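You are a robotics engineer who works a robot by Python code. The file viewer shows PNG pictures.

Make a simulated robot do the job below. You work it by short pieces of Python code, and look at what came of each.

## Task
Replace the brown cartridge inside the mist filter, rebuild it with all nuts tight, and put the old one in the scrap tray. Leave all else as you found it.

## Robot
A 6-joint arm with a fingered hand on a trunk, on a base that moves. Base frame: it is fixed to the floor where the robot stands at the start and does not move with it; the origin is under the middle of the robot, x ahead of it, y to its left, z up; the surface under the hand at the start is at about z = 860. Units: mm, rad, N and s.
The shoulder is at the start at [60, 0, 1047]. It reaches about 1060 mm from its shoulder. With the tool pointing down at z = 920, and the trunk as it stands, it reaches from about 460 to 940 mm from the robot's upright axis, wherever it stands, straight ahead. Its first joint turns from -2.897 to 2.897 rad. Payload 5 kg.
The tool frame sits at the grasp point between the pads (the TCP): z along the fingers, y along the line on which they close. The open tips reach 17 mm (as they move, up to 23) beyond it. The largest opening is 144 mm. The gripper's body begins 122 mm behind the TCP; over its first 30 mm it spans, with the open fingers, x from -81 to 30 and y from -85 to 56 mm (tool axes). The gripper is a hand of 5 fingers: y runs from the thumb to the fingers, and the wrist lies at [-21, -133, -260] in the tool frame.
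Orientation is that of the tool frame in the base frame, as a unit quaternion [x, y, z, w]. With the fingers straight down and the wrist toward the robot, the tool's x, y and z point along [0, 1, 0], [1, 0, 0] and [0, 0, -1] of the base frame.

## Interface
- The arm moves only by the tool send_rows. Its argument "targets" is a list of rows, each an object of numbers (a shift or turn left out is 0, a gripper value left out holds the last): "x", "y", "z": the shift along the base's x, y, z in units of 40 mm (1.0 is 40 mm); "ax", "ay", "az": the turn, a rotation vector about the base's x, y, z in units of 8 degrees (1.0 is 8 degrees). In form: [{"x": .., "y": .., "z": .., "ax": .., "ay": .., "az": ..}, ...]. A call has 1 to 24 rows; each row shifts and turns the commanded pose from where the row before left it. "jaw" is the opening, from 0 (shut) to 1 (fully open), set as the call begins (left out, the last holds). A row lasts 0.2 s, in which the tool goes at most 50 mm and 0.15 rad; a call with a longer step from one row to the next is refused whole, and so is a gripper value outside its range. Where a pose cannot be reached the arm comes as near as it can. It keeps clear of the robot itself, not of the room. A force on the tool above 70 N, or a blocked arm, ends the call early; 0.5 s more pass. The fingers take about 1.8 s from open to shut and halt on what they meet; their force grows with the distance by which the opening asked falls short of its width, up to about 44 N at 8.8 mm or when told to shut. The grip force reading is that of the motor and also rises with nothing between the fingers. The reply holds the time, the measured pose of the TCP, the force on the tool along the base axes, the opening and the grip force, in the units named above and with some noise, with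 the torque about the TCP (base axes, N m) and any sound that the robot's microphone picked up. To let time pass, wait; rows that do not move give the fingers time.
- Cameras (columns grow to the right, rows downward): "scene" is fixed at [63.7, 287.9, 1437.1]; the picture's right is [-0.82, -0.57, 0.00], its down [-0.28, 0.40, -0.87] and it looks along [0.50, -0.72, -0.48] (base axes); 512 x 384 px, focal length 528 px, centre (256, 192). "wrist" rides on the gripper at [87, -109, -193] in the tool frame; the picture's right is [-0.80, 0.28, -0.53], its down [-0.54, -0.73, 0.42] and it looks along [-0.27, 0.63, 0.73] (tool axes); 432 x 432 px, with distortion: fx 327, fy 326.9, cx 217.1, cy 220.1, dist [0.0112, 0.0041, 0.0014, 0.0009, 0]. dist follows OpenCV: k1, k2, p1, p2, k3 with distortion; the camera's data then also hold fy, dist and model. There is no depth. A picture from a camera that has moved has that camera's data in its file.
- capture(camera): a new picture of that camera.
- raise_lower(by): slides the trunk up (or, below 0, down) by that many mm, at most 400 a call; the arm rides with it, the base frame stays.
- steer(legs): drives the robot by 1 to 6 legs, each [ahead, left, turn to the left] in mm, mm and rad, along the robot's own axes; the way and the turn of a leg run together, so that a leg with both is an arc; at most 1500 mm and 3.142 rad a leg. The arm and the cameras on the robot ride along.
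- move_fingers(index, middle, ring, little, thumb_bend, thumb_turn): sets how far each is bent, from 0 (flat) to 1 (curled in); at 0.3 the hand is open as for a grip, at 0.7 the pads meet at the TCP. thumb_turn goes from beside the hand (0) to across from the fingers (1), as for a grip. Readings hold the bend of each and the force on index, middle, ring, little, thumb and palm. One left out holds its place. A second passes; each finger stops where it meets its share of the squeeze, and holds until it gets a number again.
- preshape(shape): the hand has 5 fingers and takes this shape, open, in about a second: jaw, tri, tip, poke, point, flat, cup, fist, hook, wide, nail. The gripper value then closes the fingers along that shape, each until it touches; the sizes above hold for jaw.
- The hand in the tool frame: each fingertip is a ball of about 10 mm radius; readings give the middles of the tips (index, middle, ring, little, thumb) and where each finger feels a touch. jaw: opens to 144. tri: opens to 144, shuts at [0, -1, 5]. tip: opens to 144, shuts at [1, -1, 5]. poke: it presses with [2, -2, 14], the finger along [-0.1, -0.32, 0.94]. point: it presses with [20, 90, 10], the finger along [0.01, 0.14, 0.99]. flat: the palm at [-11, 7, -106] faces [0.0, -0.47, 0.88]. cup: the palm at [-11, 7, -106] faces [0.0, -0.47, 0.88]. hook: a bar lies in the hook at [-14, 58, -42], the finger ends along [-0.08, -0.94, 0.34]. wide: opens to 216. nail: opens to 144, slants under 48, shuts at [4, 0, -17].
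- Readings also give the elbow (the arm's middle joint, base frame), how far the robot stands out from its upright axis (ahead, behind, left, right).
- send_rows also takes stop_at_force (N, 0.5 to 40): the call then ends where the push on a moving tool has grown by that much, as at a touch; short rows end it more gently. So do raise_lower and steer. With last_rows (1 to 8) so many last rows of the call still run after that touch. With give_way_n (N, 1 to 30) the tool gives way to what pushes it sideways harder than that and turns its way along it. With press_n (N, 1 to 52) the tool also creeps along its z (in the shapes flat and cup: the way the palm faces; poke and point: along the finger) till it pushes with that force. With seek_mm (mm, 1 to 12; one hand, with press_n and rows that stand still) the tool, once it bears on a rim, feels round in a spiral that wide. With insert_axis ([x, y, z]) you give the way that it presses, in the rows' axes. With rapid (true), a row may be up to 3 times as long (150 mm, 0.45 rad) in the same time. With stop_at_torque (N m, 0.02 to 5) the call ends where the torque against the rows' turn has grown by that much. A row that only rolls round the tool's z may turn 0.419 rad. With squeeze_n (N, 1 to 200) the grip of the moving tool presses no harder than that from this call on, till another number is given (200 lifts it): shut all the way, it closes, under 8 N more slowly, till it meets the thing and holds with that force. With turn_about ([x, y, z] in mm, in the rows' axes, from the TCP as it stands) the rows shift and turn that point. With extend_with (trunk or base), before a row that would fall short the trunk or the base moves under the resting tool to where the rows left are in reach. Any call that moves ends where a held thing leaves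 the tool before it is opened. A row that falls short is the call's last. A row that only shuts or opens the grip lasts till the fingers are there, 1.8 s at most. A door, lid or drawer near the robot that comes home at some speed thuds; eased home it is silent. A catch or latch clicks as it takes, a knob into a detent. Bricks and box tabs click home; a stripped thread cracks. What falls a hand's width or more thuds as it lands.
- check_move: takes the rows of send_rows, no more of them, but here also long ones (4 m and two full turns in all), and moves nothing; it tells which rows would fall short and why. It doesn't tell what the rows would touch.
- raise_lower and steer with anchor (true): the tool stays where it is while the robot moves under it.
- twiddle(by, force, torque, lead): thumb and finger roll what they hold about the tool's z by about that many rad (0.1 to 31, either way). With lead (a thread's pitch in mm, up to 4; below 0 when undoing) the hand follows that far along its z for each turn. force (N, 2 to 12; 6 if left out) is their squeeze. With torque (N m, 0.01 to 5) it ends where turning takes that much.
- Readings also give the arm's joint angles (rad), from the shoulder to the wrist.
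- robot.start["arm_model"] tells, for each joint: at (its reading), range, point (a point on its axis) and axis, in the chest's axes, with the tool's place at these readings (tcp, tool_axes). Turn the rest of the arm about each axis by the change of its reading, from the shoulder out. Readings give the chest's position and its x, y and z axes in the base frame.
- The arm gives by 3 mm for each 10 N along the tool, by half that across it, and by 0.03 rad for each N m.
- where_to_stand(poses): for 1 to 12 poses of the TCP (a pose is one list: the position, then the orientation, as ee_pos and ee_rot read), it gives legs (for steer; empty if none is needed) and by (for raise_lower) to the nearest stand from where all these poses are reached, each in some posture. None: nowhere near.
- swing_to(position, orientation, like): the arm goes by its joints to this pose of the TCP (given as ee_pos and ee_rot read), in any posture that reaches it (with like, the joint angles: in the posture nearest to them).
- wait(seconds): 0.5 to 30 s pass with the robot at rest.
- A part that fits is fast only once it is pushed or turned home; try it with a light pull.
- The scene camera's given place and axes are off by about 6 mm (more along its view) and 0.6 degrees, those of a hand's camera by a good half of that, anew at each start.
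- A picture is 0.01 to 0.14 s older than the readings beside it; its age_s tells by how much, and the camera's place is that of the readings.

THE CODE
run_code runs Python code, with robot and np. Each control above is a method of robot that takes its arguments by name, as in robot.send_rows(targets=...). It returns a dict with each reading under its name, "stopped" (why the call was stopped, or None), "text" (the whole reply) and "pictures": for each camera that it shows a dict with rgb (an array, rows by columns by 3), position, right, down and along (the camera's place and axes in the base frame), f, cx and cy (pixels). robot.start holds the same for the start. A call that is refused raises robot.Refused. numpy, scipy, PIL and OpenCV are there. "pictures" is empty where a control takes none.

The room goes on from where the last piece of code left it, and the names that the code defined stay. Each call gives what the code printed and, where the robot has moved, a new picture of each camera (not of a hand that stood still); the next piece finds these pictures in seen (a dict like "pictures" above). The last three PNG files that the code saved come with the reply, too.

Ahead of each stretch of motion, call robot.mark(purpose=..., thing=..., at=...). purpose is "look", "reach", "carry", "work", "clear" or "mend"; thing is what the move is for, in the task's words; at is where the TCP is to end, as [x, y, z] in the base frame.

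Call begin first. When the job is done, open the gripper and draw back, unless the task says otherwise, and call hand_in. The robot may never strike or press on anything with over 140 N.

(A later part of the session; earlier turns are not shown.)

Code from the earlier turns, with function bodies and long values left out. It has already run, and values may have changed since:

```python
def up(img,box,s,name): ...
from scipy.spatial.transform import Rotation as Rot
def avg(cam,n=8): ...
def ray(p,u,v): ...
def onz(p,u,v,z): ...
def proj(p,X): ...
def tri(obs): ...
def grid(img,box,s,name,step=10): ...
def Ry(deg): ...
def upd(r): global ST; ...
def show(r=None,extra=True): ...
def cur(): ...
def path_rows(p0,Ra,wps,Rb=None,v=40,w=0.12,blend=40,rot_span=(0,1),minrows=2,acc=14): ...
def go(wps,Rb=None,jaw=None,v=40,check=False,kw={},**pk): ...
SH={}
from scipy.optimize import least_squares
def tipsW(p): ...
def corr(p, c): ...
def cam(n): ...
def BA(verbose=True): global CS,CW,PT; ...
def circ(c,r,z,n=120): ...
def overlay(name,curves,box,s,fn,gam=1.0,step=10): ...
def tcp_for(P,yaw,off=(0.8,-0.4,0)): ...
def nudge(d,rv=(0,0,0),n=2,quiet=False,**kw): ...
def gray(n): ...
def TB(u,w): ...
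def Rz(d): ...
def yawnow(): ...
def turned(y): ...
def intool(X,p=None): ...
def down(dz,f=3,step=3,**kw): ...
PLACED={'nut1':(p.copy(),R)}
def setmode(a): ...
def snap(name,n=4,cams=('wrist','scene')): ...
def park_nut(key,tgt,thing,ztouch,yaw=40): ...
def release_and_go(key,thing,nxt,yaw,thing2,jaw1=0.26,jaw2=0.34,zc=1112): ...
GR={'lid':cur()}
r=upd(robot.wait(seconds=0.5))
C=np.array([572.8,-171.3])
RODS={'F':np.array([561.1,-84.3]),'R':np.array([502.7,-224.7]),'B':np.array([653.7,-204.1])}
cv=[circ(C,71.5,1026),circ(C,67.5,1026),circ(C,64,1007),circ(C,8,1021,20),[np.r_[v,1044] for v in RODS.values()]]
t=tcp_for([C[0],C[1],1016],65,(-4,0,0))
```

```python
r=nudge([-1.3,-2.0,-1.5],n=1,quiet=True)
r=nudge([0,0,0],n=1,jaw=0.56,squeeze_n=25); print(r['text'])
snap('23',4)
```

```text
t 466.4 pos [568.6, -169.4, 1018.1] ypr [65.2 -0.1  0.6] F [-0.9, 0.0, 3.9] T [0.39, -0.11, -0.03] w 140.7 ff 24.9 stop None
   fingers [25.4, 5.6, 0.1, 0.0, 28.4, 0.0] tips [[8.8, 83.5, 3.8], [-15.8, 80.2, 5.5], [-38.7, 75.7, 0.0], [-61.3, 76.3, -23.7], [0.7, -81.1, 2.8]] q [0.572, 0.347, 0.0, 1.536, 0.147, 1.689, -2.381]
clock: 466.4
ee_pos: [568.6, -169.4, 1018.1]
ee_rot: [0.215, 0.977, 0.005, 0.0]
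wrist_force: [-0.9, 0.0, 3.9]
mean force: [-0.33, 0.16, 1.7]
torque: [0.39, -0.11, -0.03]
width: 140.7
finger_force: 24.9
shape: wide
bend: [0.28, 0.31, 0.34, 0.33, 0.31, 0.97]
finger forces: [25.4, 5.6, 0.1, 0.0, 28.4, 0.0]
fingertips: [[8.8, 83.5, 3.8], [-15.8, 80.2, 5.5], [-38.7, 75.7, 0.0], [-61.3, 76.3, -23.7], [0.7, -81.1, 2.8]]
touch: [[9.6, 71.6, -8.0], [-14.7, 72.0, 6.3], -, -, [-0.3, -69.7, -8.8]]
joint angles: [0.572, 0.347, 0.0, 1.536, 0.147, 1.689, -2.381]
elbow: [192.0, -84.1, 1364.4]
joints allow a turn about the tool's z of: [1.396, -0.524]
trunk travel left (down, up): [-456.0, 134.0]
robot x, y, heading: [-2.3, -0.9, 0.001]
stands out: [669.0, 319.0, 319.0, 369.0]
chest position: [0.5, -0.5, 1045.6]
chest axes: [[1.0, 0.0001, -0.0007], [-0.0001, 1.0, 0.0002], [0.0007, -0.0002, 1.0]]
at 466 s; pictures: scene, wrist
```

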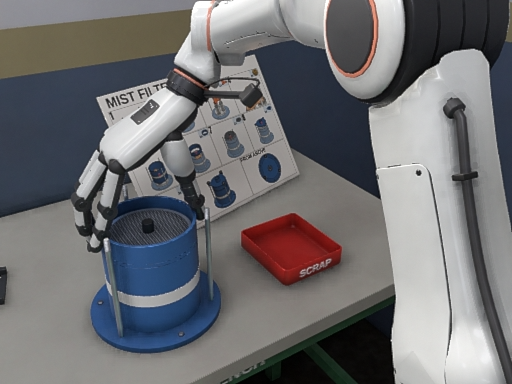

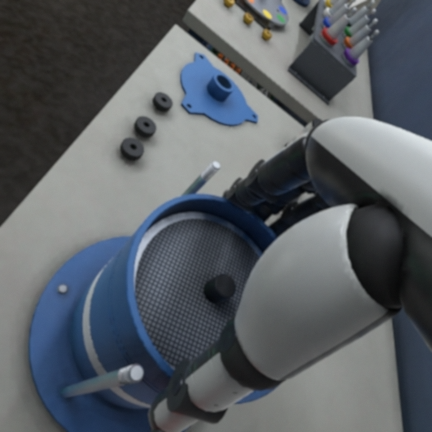

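```python
GR['ring']=cur()
tr=TB(110,130)
robot.mark(purpose='carry',thing='top ring with its mesh disc',at=[tr[0],tr[1],890])
r=nudge([0,0,14],n=4,stop_at_force=15,squeeze_n=32); print(r['text'])
snap('24',4)
up(SH['24_s']['rgb'],(60,160,240,310),6,'a.png')
```

```text
t 467.7 pos [570.1, -170.6, 1028.9] ypr [65.   0.3  0.3] F [-2.0, 0.8, -2.6] T [0.18, 0.01, 0.03] w 138.7 ff 31.6 stop None
   fingers [23.7, 9.8, 0.1, 0.0, 32.8, 0.1] tips [[9.0, 79.6, 4.9], [-15.8, 80.2, 5.5], [-38.7, 75.7, 0.0], [-61.3, 76.3, -23.7], [-0.4, -79.4, 3.6]] q [0.569, 0.34, 0.0, 1.515, 0.126, 1.716, -2.372]
clock: 467.7
ee_pos: [570.1, -170.6, 1028.9]
ee_rot: [0.216, 0.976, 0.002, -0.003]
wrist_force: [-2.0, 0.8, -2.6]
torque: [0.18, 0.01, 0.03]
width: 138.7
finger_force: 31.6
shape: wide
bend: [0.3, 0.31, 0.34, 0.33, 0.27, 0.97]
finger forces: [23.7, 9.8, 0.1, 0.0, 32.8, 0.1]
fingertips: [[9.0, 79.6, 4.9], [-15.8, 80.2, 5.5], [-38.7, 75.7, 0.0], [-61.3, 76.3, -23.7], [-0.4, -79.4, 3.6]]
touch: [[7.9, 72.3, 3.2], [-14.6, 72.9, 4.5], -, -, [0.1, -68.0, -8.4]]
joint angles: [0.569, 0.34, 0.0, 1.515, 0.126, 1.716, -2.372]
elbow: [191.1, -85.7, 1365.1]
joints allow a turn about the tool's z of: [1.396, -0.524]
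trunk travel left (down, up): [-456.0, 134.0]
robot x, y, heading: [-2.3, -0.9, 0.001]
stands out: [670.0, 319.0, 319.0, 368.0]
chest position: [0.7, -0.6, 1045.6]
chest axes: [[1.0, 0.0, -0.001], [0.0, 1.0, 0.0003], [0.001, -0.0003, 1.0]]
at 468 s; pictures: scene, wrist, a.png
```

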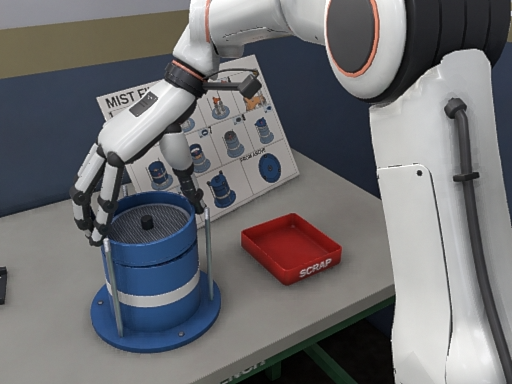

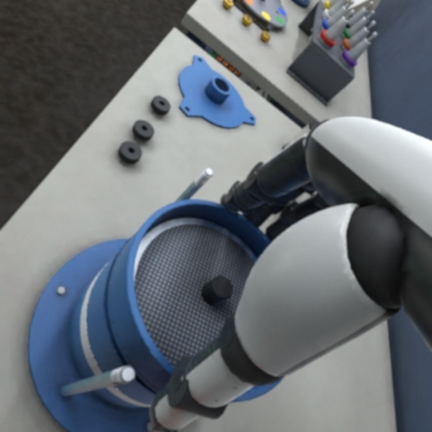

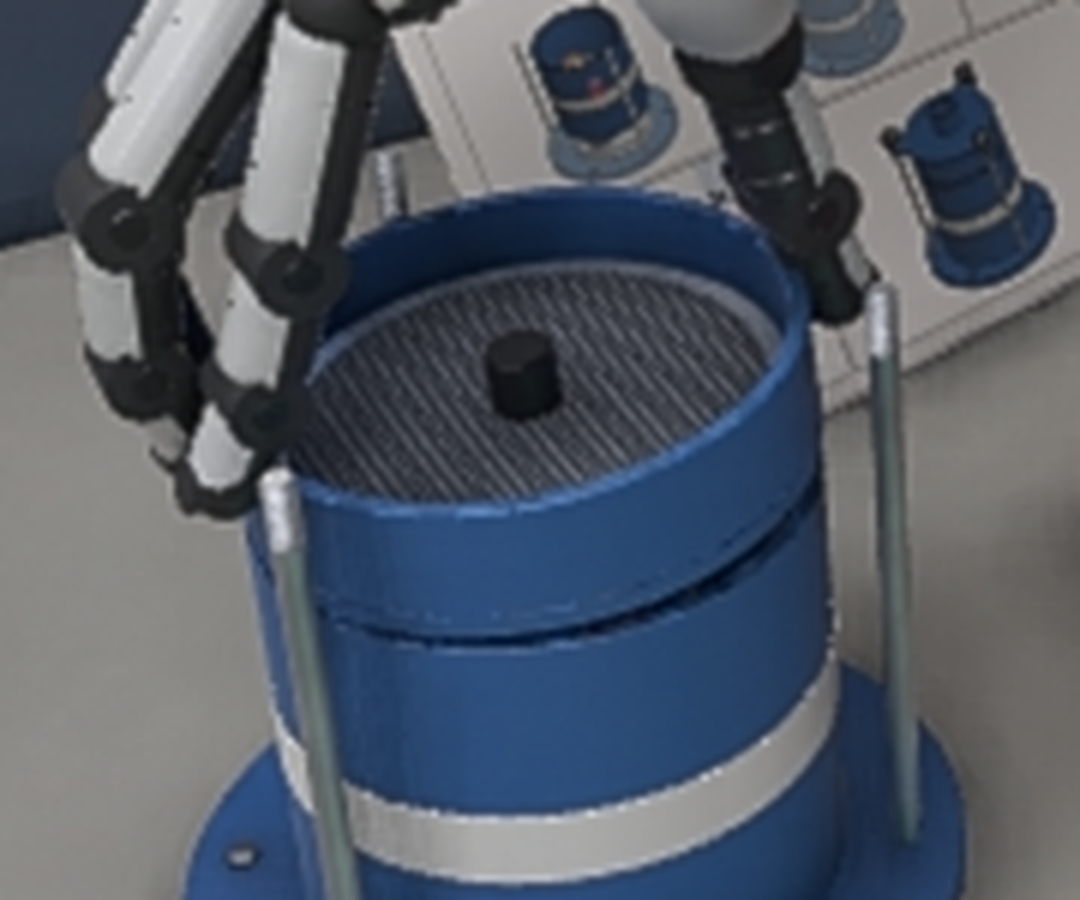

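```python
from scipy.ndimage import map_coordinates, gaussian_filter
def circ3(x,r,dz=0,n=90,t=None):
    # x: cx,cy,cz, tilt about x, tilt about y (deg)
    if t is None: t=np.linspace(0,2*np.pi,n,endpoint=False)
    P=np.stack([r*np.cos(t),r*np.sin(t),np.full(len(t),float(dz))],1)
    return Rot.from_rotvec(np.radians([x[3],x[4],0])).apply(P)+np.array(x[:3])
def edgefit(x0,specs,iters=4,win=3,free=(0,1,2,3,4),verbose=True,thr=3):
    # specs: (picture, radius, dz, (a0,a1) deg, polarity outward(+1 brighter,-1 darker,0 any), channel weights)
    x=np.array(x0,float); free=list(free)
    for it in range(iters):
        data=[]
        for (n,r,dz,(a0,a1),pol,cw) in specs:
            p=cam(n); g=gaussian_filter(p['rgb'].astype(float)@np.array(cw,float),0.6)
            t=np.radians(np.arange(a0,a1,4.)); u=proj(p,circ3(x,r,dz,t=t)); u2=proj(p,circ3(x,r,dz,t=t+.01)); uo=proj(p,circ3(x,r+1,dz,t=t))
            tg=u2-u; tg/=np.linalg.norm(tg,axis=1)[:,None]; nn=np.stack([tg[:,1],-tg[:,0]],1); nn*=np.sign(((uo-u)*nn).sum(1))[:,None]
            w=win if it<2 else min(win,2); s=np.arange(-w,w+.01,.1); T=[];U=[];N=[]
            for i in range(len(t)):
                q=u[i]+s[:,None]*nn[i]
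                if q.min()<2 or q[:,0].max()>g.shape[1]-3 or q[:,1].max()>g.shape[0]-3: continue
                f=lambda d: map_coordinates(g,[q[:,1]+d*nn[i,1],q[:,0]+d*nn[i,0]],order=1)
                d=f(.6)-f(-.6); d=d*pol if pol else np.abs(d); k=d.argmax()
                if 0<k<len(s)-1 and d[k]>thr: T.append(t[i]);U.append(q[k]);N.append(nn[i])
            if T: data.append((p,r,dz,np.array(T),np.array(U),np.array(N)))
        def res(v):
            y=x.copy(); y[free]=v
            return np.concatenate([((proj(p,circ3(y,r,dz,t=T))-U)*N).sum(1) for p,r,dz,T,U,N in data]+[(v-np.array(x0,float)[free])/30])
        s=least_squares(res,x[free],loss='soft_l1',f_scale=.4); x[free]=s.x
    if verbose: print('fit',np.round(x,1).tolist(),'n',[len(d[3]) for d in data],'med',np.median(np.abs(s.fun)).round(2))
    return x
G=(.33,.33,.33)
print(tri([(cam('24_s'),146.6,218.4),(cam('24_w'),220.5,289.0)]),tri([(cam('23_s'),147.2,220.8),(cam('23_w'),222.5,287.3)]))
xr=edgefit([573,-171,1032,0,0],[('24_s',67.3,0,(-110,20),1,G),('24_s',71.5,0,(110,220),-1,G),('24_w',67.3,0,(20,130),1,G),('24_w',71.5,0,(110,200),-1,G)],win=4)
for n,box,s,fn in (('24_s',(85,175,225,300),8,'a.png'),('24_w',(70,180,300,432),4,'b.png')):
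    overlay(n,[circ3(xr,71.5),circ3(xr,67.3),circ3(xr,71.5,-36),circ3(xr,8,-5,20)],box,s,fn,gam=.7)
```

```text
(array([ 574.3, -172.1, 1026. ]), [0.0, 0.0]) (array([ 572.6, -171.9, 1022. ]), [0.7, 0.7])
fit [574.9, -170.1, 1032.3, -4.6, -0.4] n [29, 27, 15, 14] med 0.3
at 468 s; pictures: a.png, b.png
```

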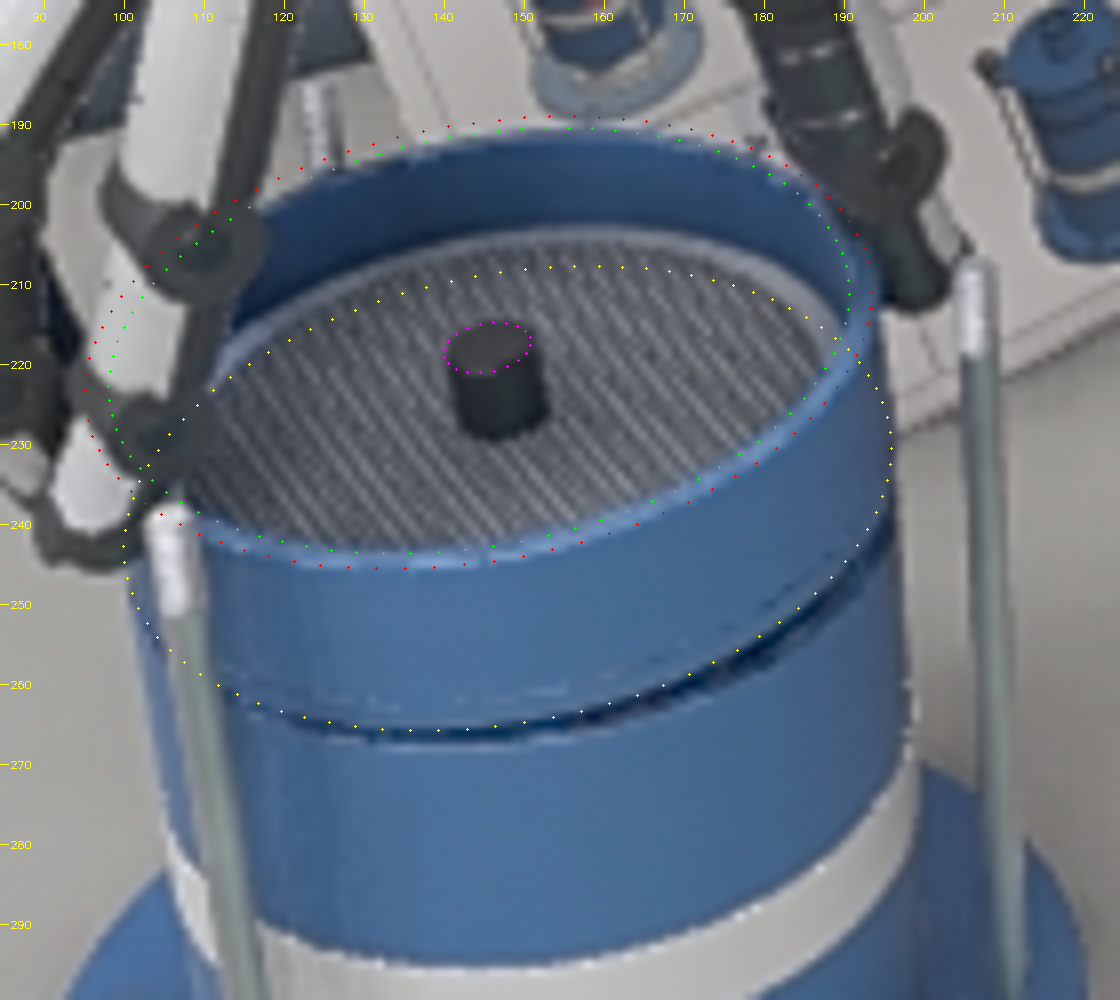

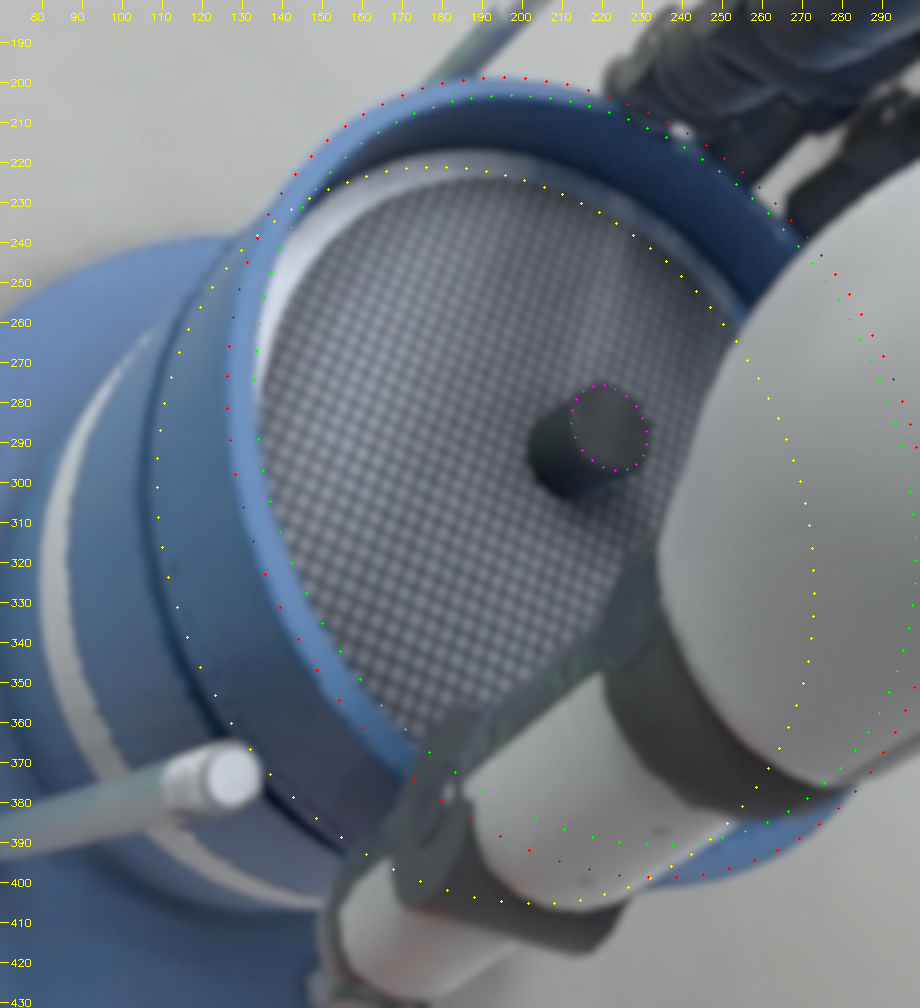

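```python
robot.mark(purpose='mend',thing='top ring with its mesh disc',at=[569.3,-169.6,1016])
r=nudge([-0.8,0.8,-12],n=6,stop_at_force=12); print(r['text'])
snap('25',4)
xr=edgefit([573,-171,1028,-1,0],[('25_s',71.5,0,(-110,20),1,G),('25_s',71.5,0,(110,220),-1,G),('25_w',67.3,0,(20,130),1,G),('25_w',71.5,0,(110,200),-1,G)],win=4)
for n,box,s,fn in (('25_s',(85,175,225,300),8,'a.png'),):
    overlay(n,[circ3(xr,71.5),circ3(xr,67.3),circ3(xr,71.5,-36),circ3(xr,8,-5,20)],box,s,fn,gam=.7)
```

```text
t 469.3 pos [568.2, -169.8, 1028.0] ypr [64.9 -0.6  1.2] F [0.8, -1.4, 1.5] T [0.33, -0.01, 0.03] w 138.7 ff 32.1 stop stopped in row 6: the force on the tool changed by as much as was asked; the commanded pose now lies on the row's line, as far along as the tool got
   fingers [23.4, 9.8, 0.2, 0.0, 32.7, 0.0] tips [[9.0, 79.6, 4.9], [-15.8, 80.2, 5.5], [-38.7, 75.7, 0.0], [-61.3, 76.3, -23.7], [-0.4, -79.4, 3.6]] q [0.576, 0.34, 0.0, 1.525, 0.147, 1.71, -2.384]
clock: 469.3
ee_pos: [568.2, -169.8, 1028.0]
ee_rot: [0.217, 0.976, 0.011, 0.003]
wrist_force: [0.8, -1.4, 1.5]
torque: [0.33, -0.01, 0.03]
width: 138.7
finger_force: 32.1
shape: wide
bend: [0.3, 0.31, 0.34, 0.33, 0.27, 0.97]
finger forces: [23.4, 9.8, 0.2, 0.0, 32.7, 0.0]
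fingertips: [[9.0, 79.6, 4.9], [-15.8, 80.2, 5.5], [-38.7, 75.7, 0.0], [-61.3, 76.3, -23.7], [-0.4, -79.4, 3.6]]
touch: [[8.5, 71.9, 2.5], [-15.4, 72.4, 4.5], -, -, [0.3, -68.0, -8.0]]
joint angles: [0.576, 0.34, 0.0, 1.525, 0.147, 1.71, -2.384]
elbow: [189.9, -84.7, 1364.2]
joints allow a turn about the tool's z of: [1.396, -0.524]
trunk travel left (down, up): [-456.0, 134.0]
robot x, y, heading: [-2.3, -0.9, 0.001]
stands out: [669.0, 319.0, 319.0, 372.0]
chest position: [0.7, -0.7, 1045.5]
chest axes: [[1.0, 0.0001, -0.0009], [-0.0001, 1.0, 0.0004], [0.0009, -0.0004, 1.0]]
stopped in row 6: the force on the tool changed by as much as was asked; the commanded pose now lies on the row's line, as far along as the tool got
fit [574.8, -169.7, 1029.5, -3.2, 0.2] n [29, 27, 15, 15] med 0.19
at 469 s; pictures: scene, wrist, a.png
```

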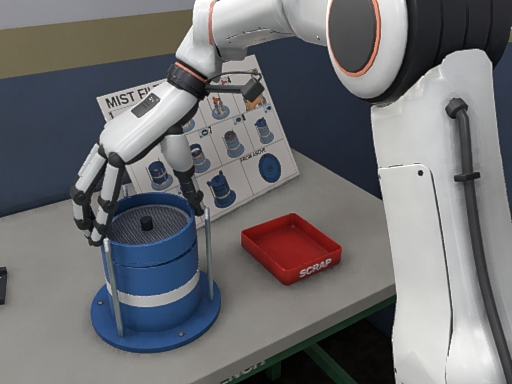

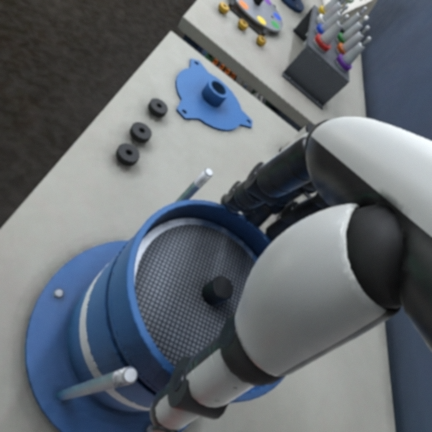

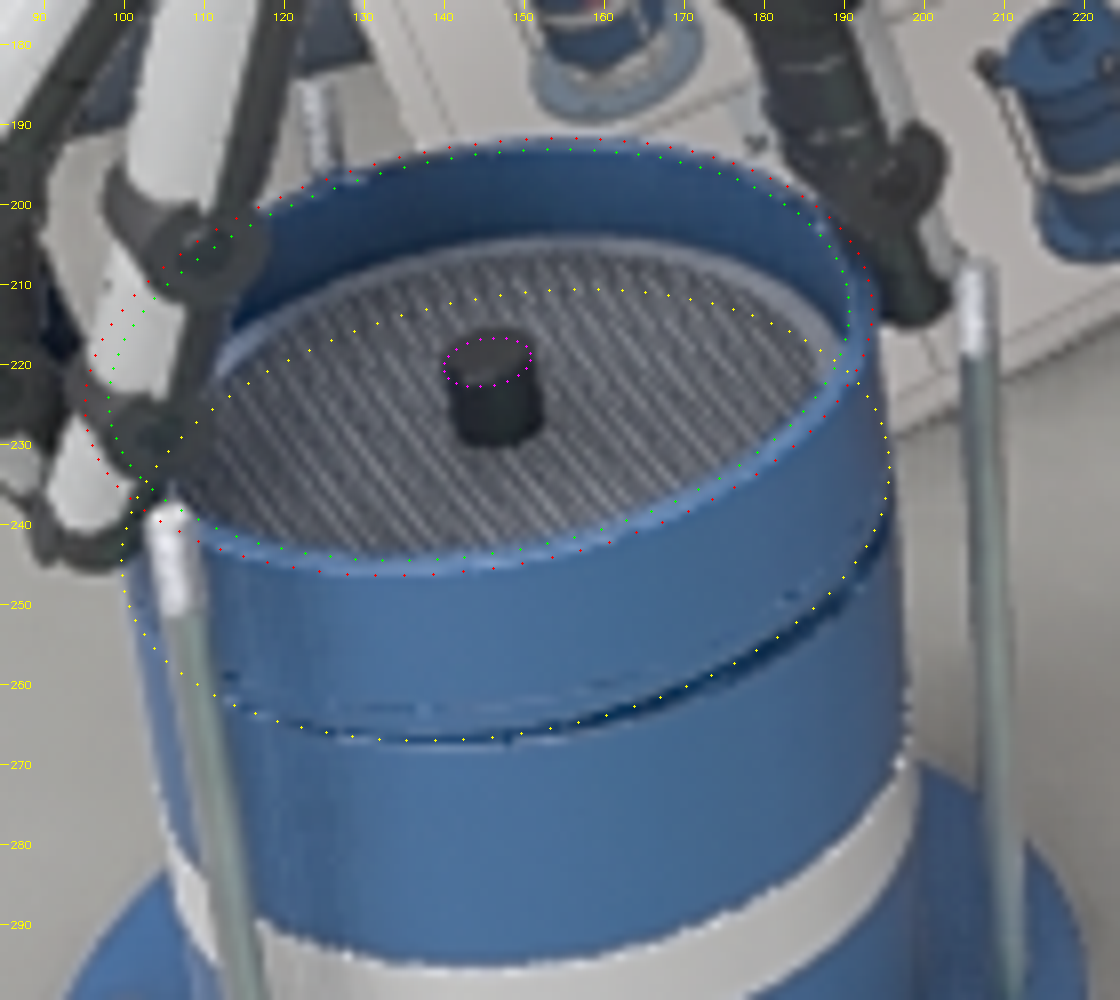

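```python
p,R=cur(); piv=R.apply([0,72,3])
r=nudge([0,0,0],rv=[3.0,-0.3,0],n=4,turn_about=[float(v) for v in piv],stop_at_force=10)
r=nudge([0,0,0],n=1,jaw=0.76)
snap('26',4)
xr=edgefit([573,-171,1026,0,0],[('26_s',71.5,0,(-110,20),1,G),('26_s',71.5,0,(110,220),-1,G),('26_w',67.3,0,(20,130),1,G),('26_w',71.5,0,(110,200),-1,G)],win=4)
x21=edgefit([573,-171,1026,0,0],[('21_s',71.5,0,(-110,20),1,G),('21_s',71.5,0,(110,220),-1,G),('21_w',67.3,0,(20,130),1,G),('21_w',71.5,0,(110,200),-1,G)],win=4)
overlay('26_s',[circ3(xr,71.5),circ3(xr,67.3),circ3(xr,71.5,-36),circ3(xr,8,-5,20)],(85,175,225,300),8,'a.png',gam=.7)
```

```text
t 470.6 pos [569.1, -171.0, 1023.9] ypr [65.2 -0.7  3.7] F [-2.2, -1.2, 1.9] T [0.47, -0.18, 0.07] w 138.7 ff 31.5 stop None
   fingers [23.6, 9.6, 0.2, 0.1, 32.7, 0.0] tips [[9.0, 79.6, 4.9], [-15.8, 80.2, 5.5], [-38.7, 75.7, 0.0], [-61.3, 76.3, -23.7], [-0.4, -79.4, 3.6]] q [0.595, 0.365, 0.0, 1.515, 0.164, 1.745, -2.421]
t 472.2 pos [568.6, -171.5, 1023.5] ypr [65.1 -0.4  3. ] F [0.4, 0.3, -0.5] T [0.0, -0.02, 0.02] w 164.4 ff 0.0 stop None
   fingers [0.0, 0.0, 0.0, 0.0, 0.0, 0.1] tips [[9.1, 91.7, -2.2], [-16.1, 92.3, -0.9], [-37.9, 93.2, -6.0], [-60.6, 82.9, -29.1], [0.4, -94.0, -3.0]] q [0.59, 0.361, 0.0, 1.517, 0.157, 1.735, -2.409]
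fit [575.8, -171.4, 1026.2, 0.5, -2.0] n [31, 27, 21, 14] med 0.45
fit [574.0, -171.4, 1024.7, -0.4, -0.4] n [31, 27, 28, 16] med 0.21
at 472 s; pictures: scene, wrist, a.png
```

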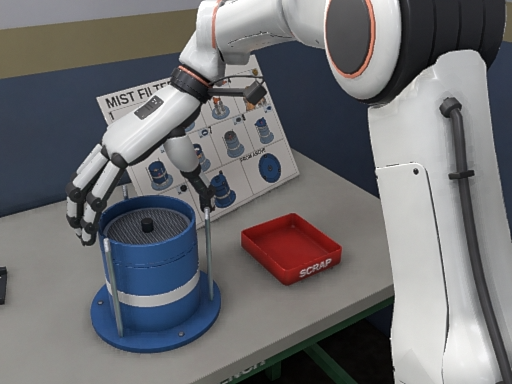

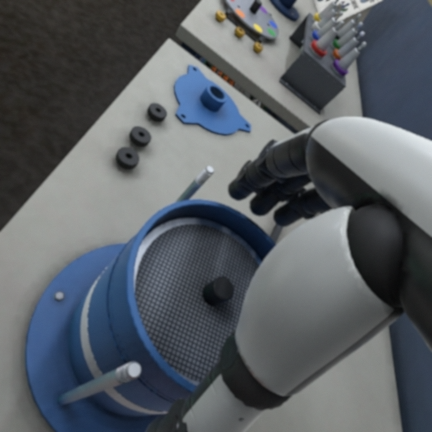

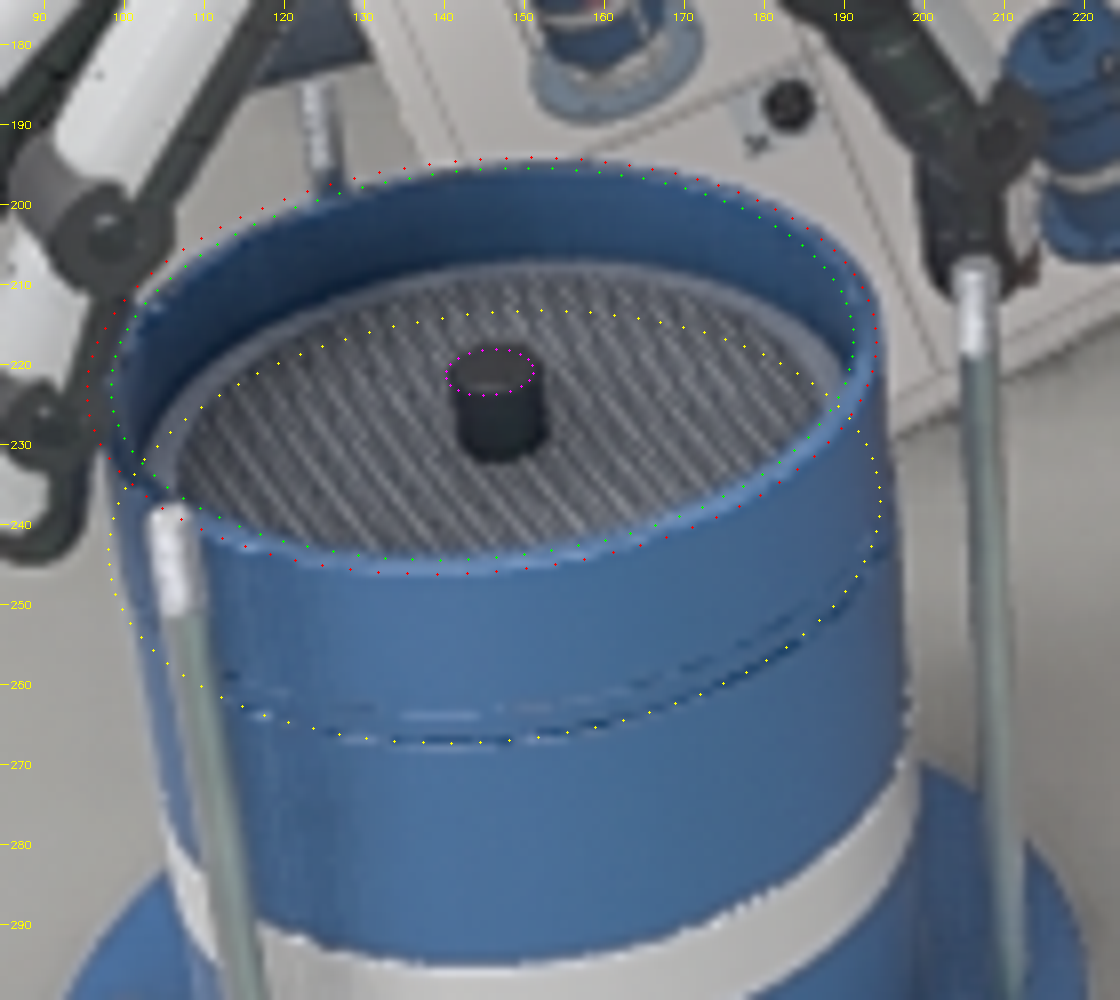

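```python
t=tcp_for([573.7,-171.3,1014],65,(-8,0,0))
robot.mark(purpose='reach',thing='top ring with its mesh disc',at=list(t))
go(t,65,v=8,kw=dict(squeeze_n=20,stop_at_force=8))
r=upd(robot.move_fingers(index=0.42,middle=0.42,ring=0.42,thumb_bend=0.42)); print(r['text'])
snap('27',4)
up(SH['27_s']['rgb'],(60,160,240,310),6,'a.png')
```

```text
t 473.0 pos [566.5, -168.2, 1014.0] ypr [64.9  0.1  0. ] F [0.0, 0.0, 0.6] T [-0.01, 0.0, 0.0] w 164.8 ff 0.0 stop None
   fingers [0.0, 0.0, 0.1, 0.0, 0.0, 0.1] tips [[9.1, 91.7, -2.2], [-16.1, 92.3, -0.9], [-37.9, 93.2, -6.0], [-59.7, 83.5, -28.6], [-0.6, -93.1, -2.8]] q [0.565, 0.333, 0.0, 1.56, 0.148, 1.665, -2.372]
clock: 474.2
ee_pos: [567.7, -164.6, 1015.4]
ee_rot: [0.212, 0.977, 0.003, -0.001]
wrist_force: [2.2, 4.2, 2.2]
mean force: [0.49, 1.86, 0.79]
torque: [0.06, -0.05, 0.19]
width: 137.2
finger_force: 12.7
shape: fingers
bend: [0.37, 0.36, 0.39, 0.26, 0.36, 0.97]
finger forces: [4.5, 5.2, 5.2, 0.1, 10.3, 0.0]
fingertips: [[10.5, 71.0, 5.3], [-15.9, 73.2, 4.1], [-38.7, 66.6, 0.8], [-59.7, 83.5, -28.6], [2.5, -81.9, 2.2]]
touch: [[8.0, 63.9, 5.2], [-15.6, 66.3, 4.2], [-37.2, 60.8, 0.9], -, [1.8, -74.7, -11.4]]
joint angles: [0.564, 0.337, 0.0, 1.555, 0.15, 1.672, -2.377]
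elbow: [189.8, -83.6, 1368.9]
trunk travel left (down, up): [-456.0, 134.0]
robot x, y, heading: [-2.3, -0.8, 0.001]
stands out: [670.0, 319.0, 319.0, 363.0]
chest position: [0.8, -0.2, 1045.6]
chest axes: [[1.0, 0.0002, -0.001], [-0.0002, 1.0, -0.0001], [0.001, 0.0001, 1.0]]
at 474 s; pictures: scene, wrist, a.png
```

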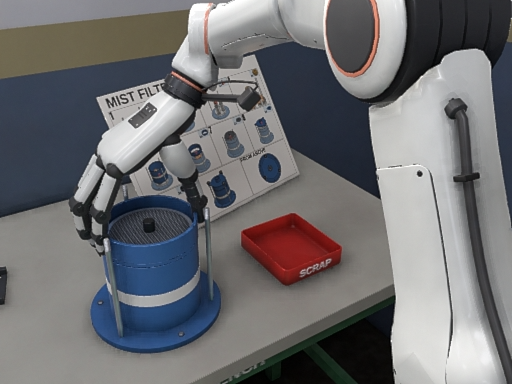

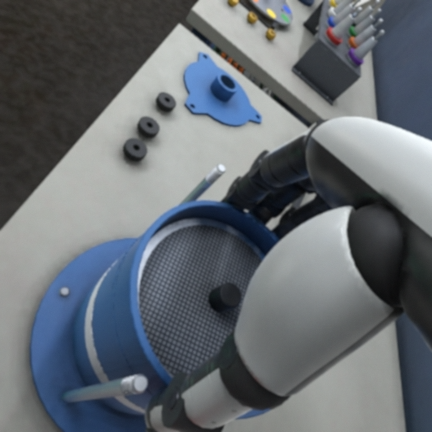

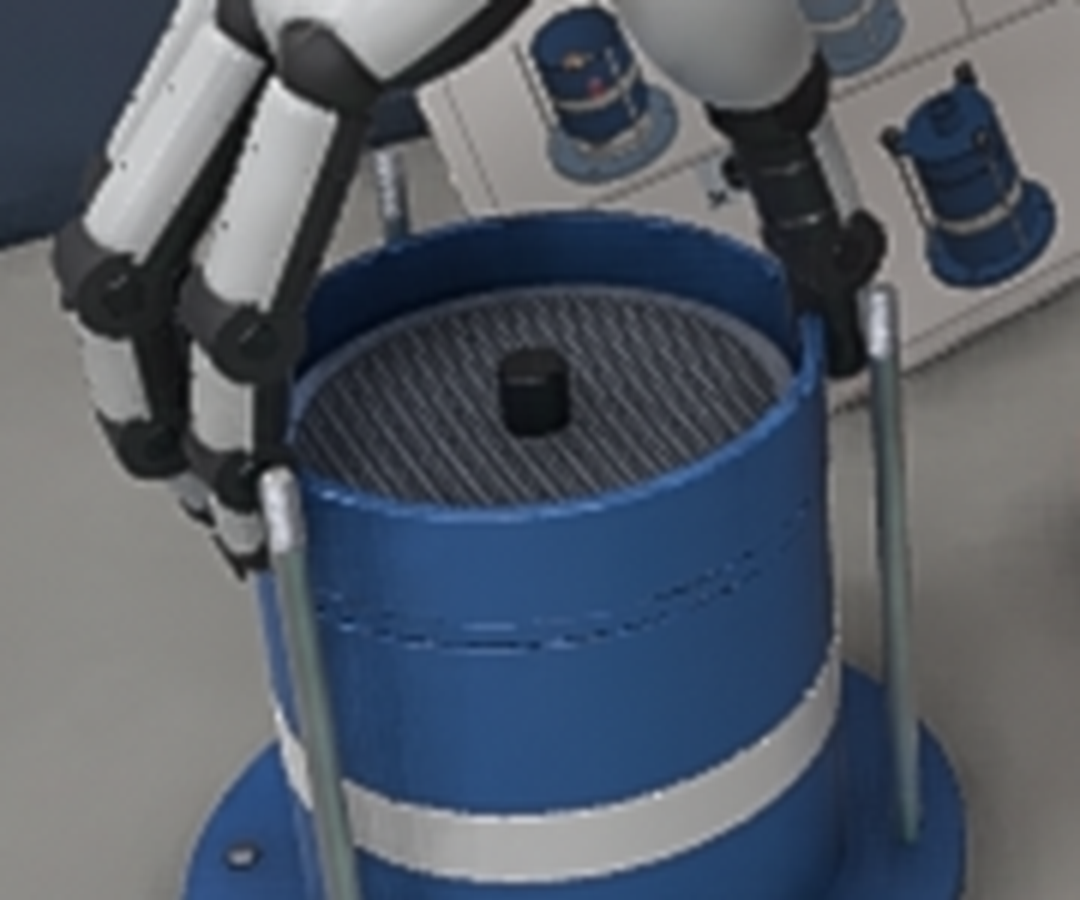

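```python
r=upd(robot.move_fingers(thumb_bend=0.5)); show(r); print(r['touch'] if 'touch' in r else '')
GR['ring']=cur()
robot.mark(purpose='carry',thing='top ring with its mesh disc',at=[tr[0],tr[1],890])
r=nudge([0,0,15],n=5,stop_at_force=15); print(r['text'])
snap('28',4)
def ringspec(n): return [(n+'_s',71.5,0,(-110,20),1,G),(n+'_s',71.5,0,(110,220),-1,G),(n+'_w',67.3,0,(20,130),1,G),(n+'_w',71.5,0,(110,200),-1,G)]
xr=edgefit([573,-173,1038,0,0],ringspec('28'),win=4)
overlay('28_s',[circ3(xr,71.5),circ3(xr,67.3),circ3(xr,71.5,-36),circ3(xr,8,-5,20)],(85,175,225,300),8,'a.png',gam=.7)
```

```text
t 475.1 pos [567.4, -167.4, 1015.7] ypr [65.3 -0.1 -0. ] F [1.4, 1.6, 2.5] T [-0.06, 0.01, 0.21] w 135.9 ff 23.0 stop None
   fingers [8.1, 7.8, 8.1, 0.1, 22.6, 0.1] tips [[9.0, 73.7, 3.7], [-16.2, 74.8, 3.5], [-40.1, 68.4, -0.8], [-59.7, 83.5, -28.6], [3.6, -78.8, 3.4]] q [0.564, 0.337, 0.0, 1.553, 0.145, 1.672, -2.377]
[[8.2, 66.1, 4.3], [-15.2, 68.4, 2.2], [-37.9, 62.8, -0.6], None, [4.2, -73.0, -10.1]]
t 476.5 pos [565.6, -168.0, 1026.0] ypr [65.   0.1  0. ] F [-0.6, 0.0, -3.7] T [0.04, 0.01, 0.03] w 135.9 ff 23.7 stop None
   fingers [8.3, 7.7, 7.6, 0.0, 23.3, 0.0] tips [[9.0, 73.7, 3.7], [-16.2, 74.8, 3.5], [-40.1, 68.4, -0.8], [-59.7, 83.5, -28.6], [5.7, -77.9, 3.3]] q [0.565, 0.326, 0.0, 1.539, 0.134, 1.695, -2.368]
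clock: 476.5
ee_pos: [565.6, -168.0, 1026.0]
ee_rot: [0.216, 0.976, 0.0, -0.001]
wrist_force: [-0.6, 0.0, -3.7]
torque: [0.04, 0.01, 0.03]
width: 135.9
finger_force: 23.7
shape: fingers
bend: [0.36, 0.35, 0.38, 0.26, 0.37, 0.96]
finger forces: [8.3, 7.7, 7.6, 0.0, 23.3, 0.0]
fingertips: [[9.0, 73.7, 3.7], [-16.2, 74.8, 3.5], [-40.1, 68.4, -0.8], [-59.7, 83.5, -28.6], [5.7, -77.9, 3.3]]
touch: [[8.2, 66.0, 4.6], [-14.5, 67.8, 3.6], [-36.7, 63.4, -0.2], -, [4.6, -72.9, -9.2]]
joint angles: [0.565, 0.326, 0.0, 1.539, 0.134, 1.695, -2.368]
elbow: [189.0, -81.0, 1366.3]
joints allow a turn about the tool's z of: [1.396, -0.524]
trunk travel left (down, up): [-456.0, 134.0]
robot x, y, heading: [-2.3, -0.9, 0.001]
stands out: [669.0, 319.0, 319.0, 364.0]
chest position: [0.9, -0.6, 1045.6]
chest axes: [[1.0, 0.0, -0.0011], [0.0, 1.0, 0.0003], [0.0011, -0.0003, 1.0]]
fit [572.2, -172.8, 1036.0, 0.4, 0.1] n [28, 28, 16, 15] med 0.33
at 476 s; pictures: scene, wrist, a.png
```

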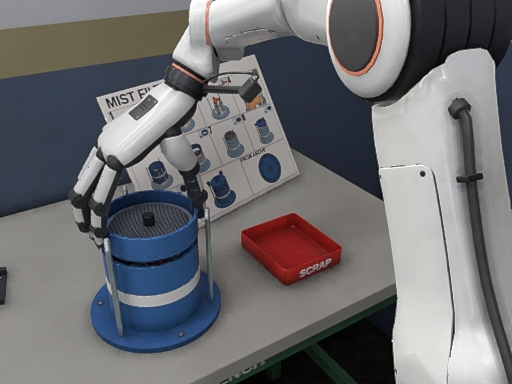

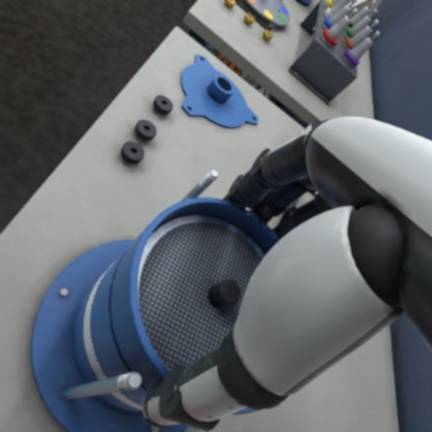

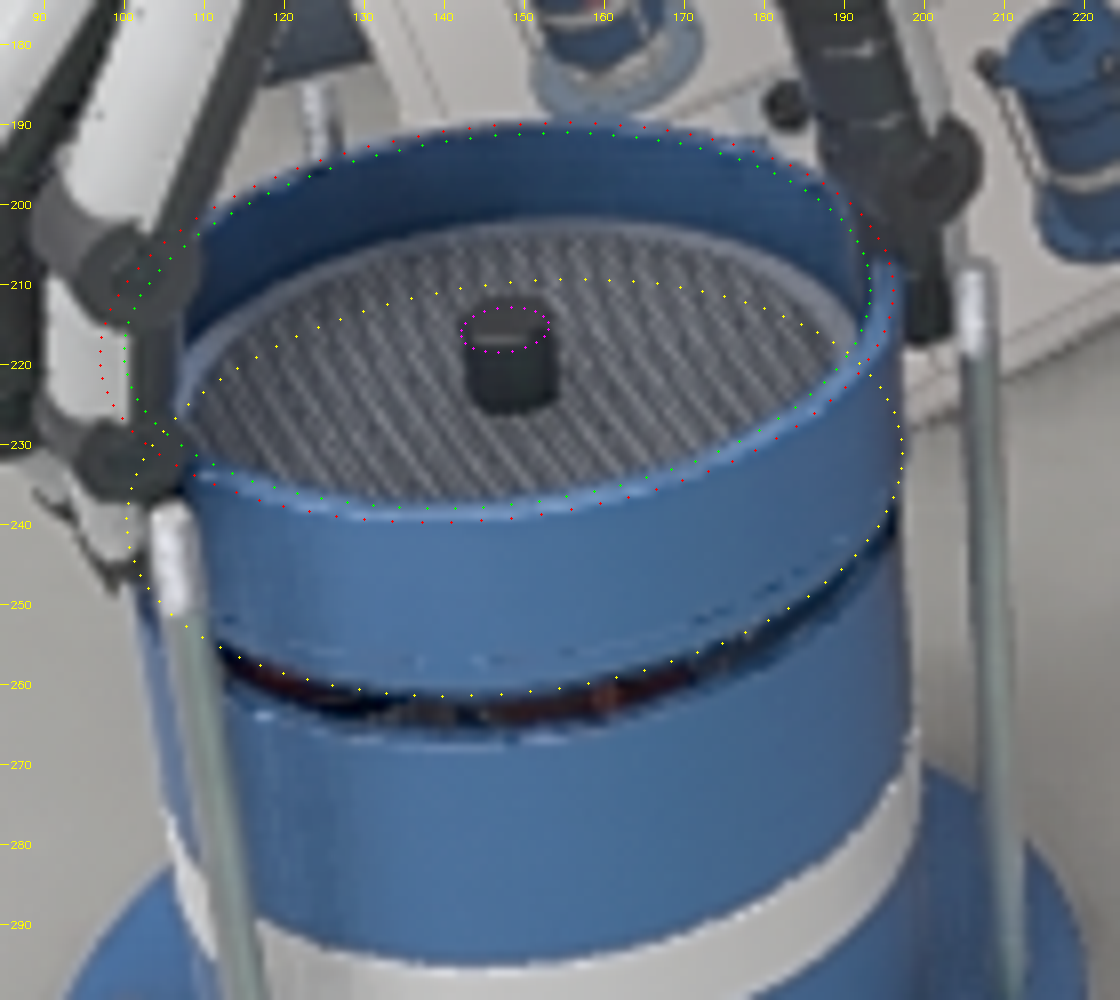

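```python
p,R=cur(); RINGOFF=intool([572.2,-172.8,1036.0]); print(RINGOFF)
t=np.r_[tr,900]-np.r_[(Ry(-10).apply(RINGOFF))[:2],0]
go([[p[0],p[1],1112],[t[0],t[1],1090],t],turned(-10),v=32,blend=35,rot_span=(0.2,0.85),acc=9)
snap('29',4)
```

```text
[ -8.   -1.6 -10. ]
t 482.2 pos [372.2, -545.4, 903.0] ypr [-10.   -0.2   0.3] F [0.1, -0.7, -5.1] T [0.02, 0.02, 0.02] w 135.9 ff 23.8 stop None
   fingers [8.3, 7.5, 7.7, 0.0, 23.2, 0.1] tips [[9.0, 73.7, 3.7], [-17.0, 75.2, 3.4], [-40.1, 68.4, -0.8], [-59.7, 83.5, -28.6], [5.7, -77.9, 3.3]] q [1.26, 0.483, 0.0, 1.63, 0.515, 1.007, -1.829]
at 482 s; pictures: scene, wrist
```

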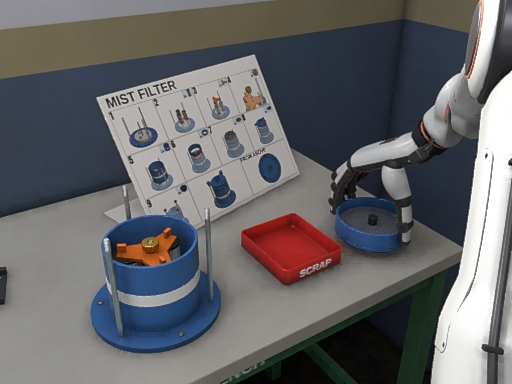

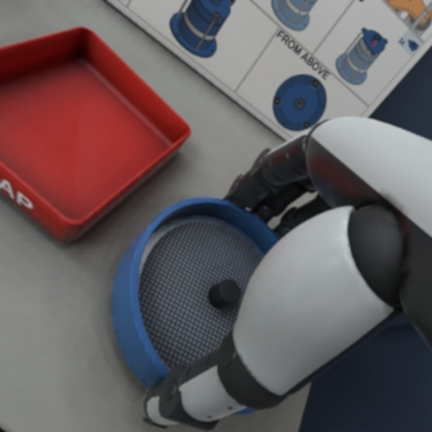

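```python
down(24,4,2.5)
snap('30',8)
grid((255*(SH['30_s']['rgb']/255.)**.7).astype(np.uint8),(95,200,215,290),9,'a.png')
grid((255*(SH['30_s']['rgb']/255.)**.7).astype(np.uint8),(315,160,435,270),8,'b.png')
```

```text
t 484.1 pos [371.2, -546.3, 891.5] ypr [-10.1  -0.1   0.1] F [0.1, 0.2, -2.1] T [-0.03, 0.02, 0.03] w 135.9 ff 24.4 stop stopped in row 7: the force on the tool changed by as much as was asked; the commanded pose now lies on the row's line, as far along as the tool got
   fingers [8.3, 7.5, 8.3, 0.0, 23.5, 0.0] tips [[9.0, 73.7, 3.7], [-17.0, 75.2, 3.4], [-40.1, 68.4, -0.8], [-59.7, 83.5, -28.6], [5.7, -77.9, 3.3]] q [1.257, 0.497, 0.0, 1.637, 0.532, 0.983, -1.84]
at 484 s; pictures: scene, wrist, a.png, b.png
```

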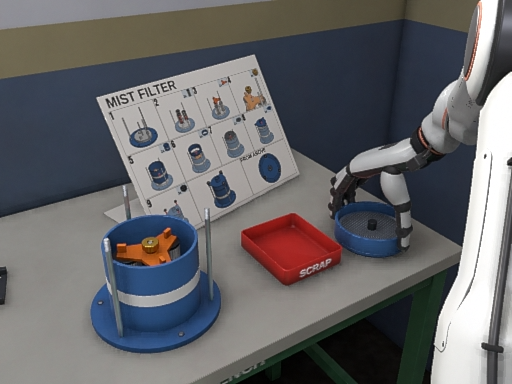

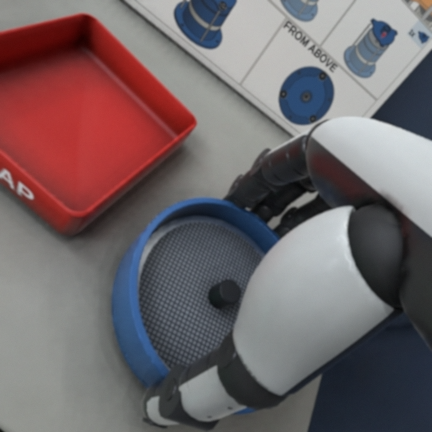

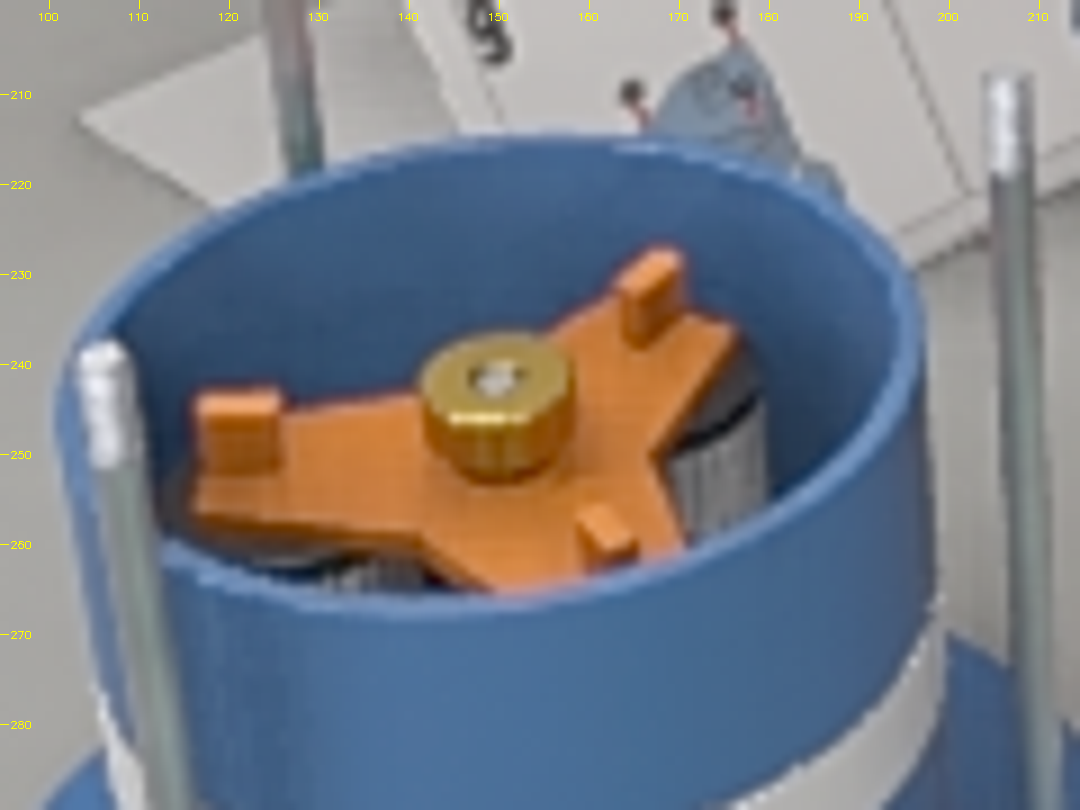

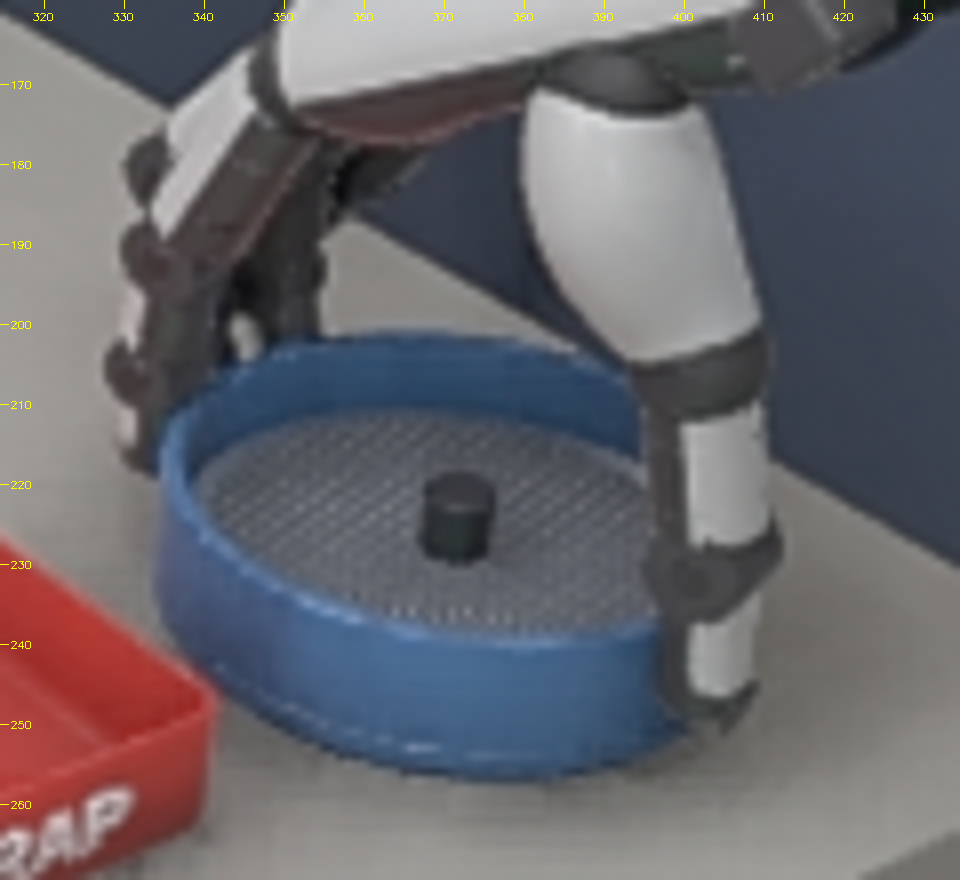

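```python
nudge([0,0,-1.2],n=1,quiet=True)
p,R=cur(); PLACED['ring']=(p.copy(),R)
robot.mark(purpose='clear',thing='top ring with its mesh disc',at=[p[0],p[1],p[2]+60])
r=upd(robot.move_fingers(index=0.26,middle=0.26,ring=0.26,thumb_bend=0.25)); show(r)
snap('31',4)
t=tcp_for([572.8,-171.3,1075],68,(-8,-1,0))
robot.mark(purpose='reach',thing='shell of the mist filter',at=[t[0],t[1],979])
go([[p[0],p[1],1060],[t[0]-40,t[1]-80,1110],t],68,blend=80,rot_span=(0.15,0.85))
snap('32',6)
grid((255*(SH['32_w']['rgb']/255.)**.7).astype(np.uint8),(10,180,260,432),4,'a.png')
```

```text
t 485.7 pos [373.2, -545.8, 891.2] ypr [-10.1  -0.2   0.1] F [1.1, 0.0, 1.4] T [0.03, -0.02, 0.0] w 158.5 ff 0.4 stop None
   fingers [1.0, 0.0, 0.1, 0.0, 0.1, 0.0] tips [[8.0, 79.3, 4.0], [-16.2, 92.1, 4.6], [-39.2, 86.6, -1.5], [-60.2, 83.6, -30.3], [-2.8, -93.9, -2.1]] q [1.257, 0.497, 0.0, 1.639, 0.534, 0.983, -1.84]
t 490.2 pos [564.7, -166.5, 1074.1] ypr [68.  0. -0.] F [0.0, -1.1, -0.4] T [0.01, 0.02, 0.0] w 162.8 ff 0.0 stop None
   fingers [0.0, 0.0, 0.1, 0.0, 0.0, 0.1] tips [[8.8, 83.0, 2.8], [-15.3, 92.2, 4.0], [-39.3, 91.5, -1.4], [-60.2, 83.6, -30.3], [-3.4, -95.4, -3.1]] q [0.562, 0.323, 0.0, 1.428, 0.045, 1.857, -2.409]
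at 490 s; pictures: scene, wrist, a.png
```

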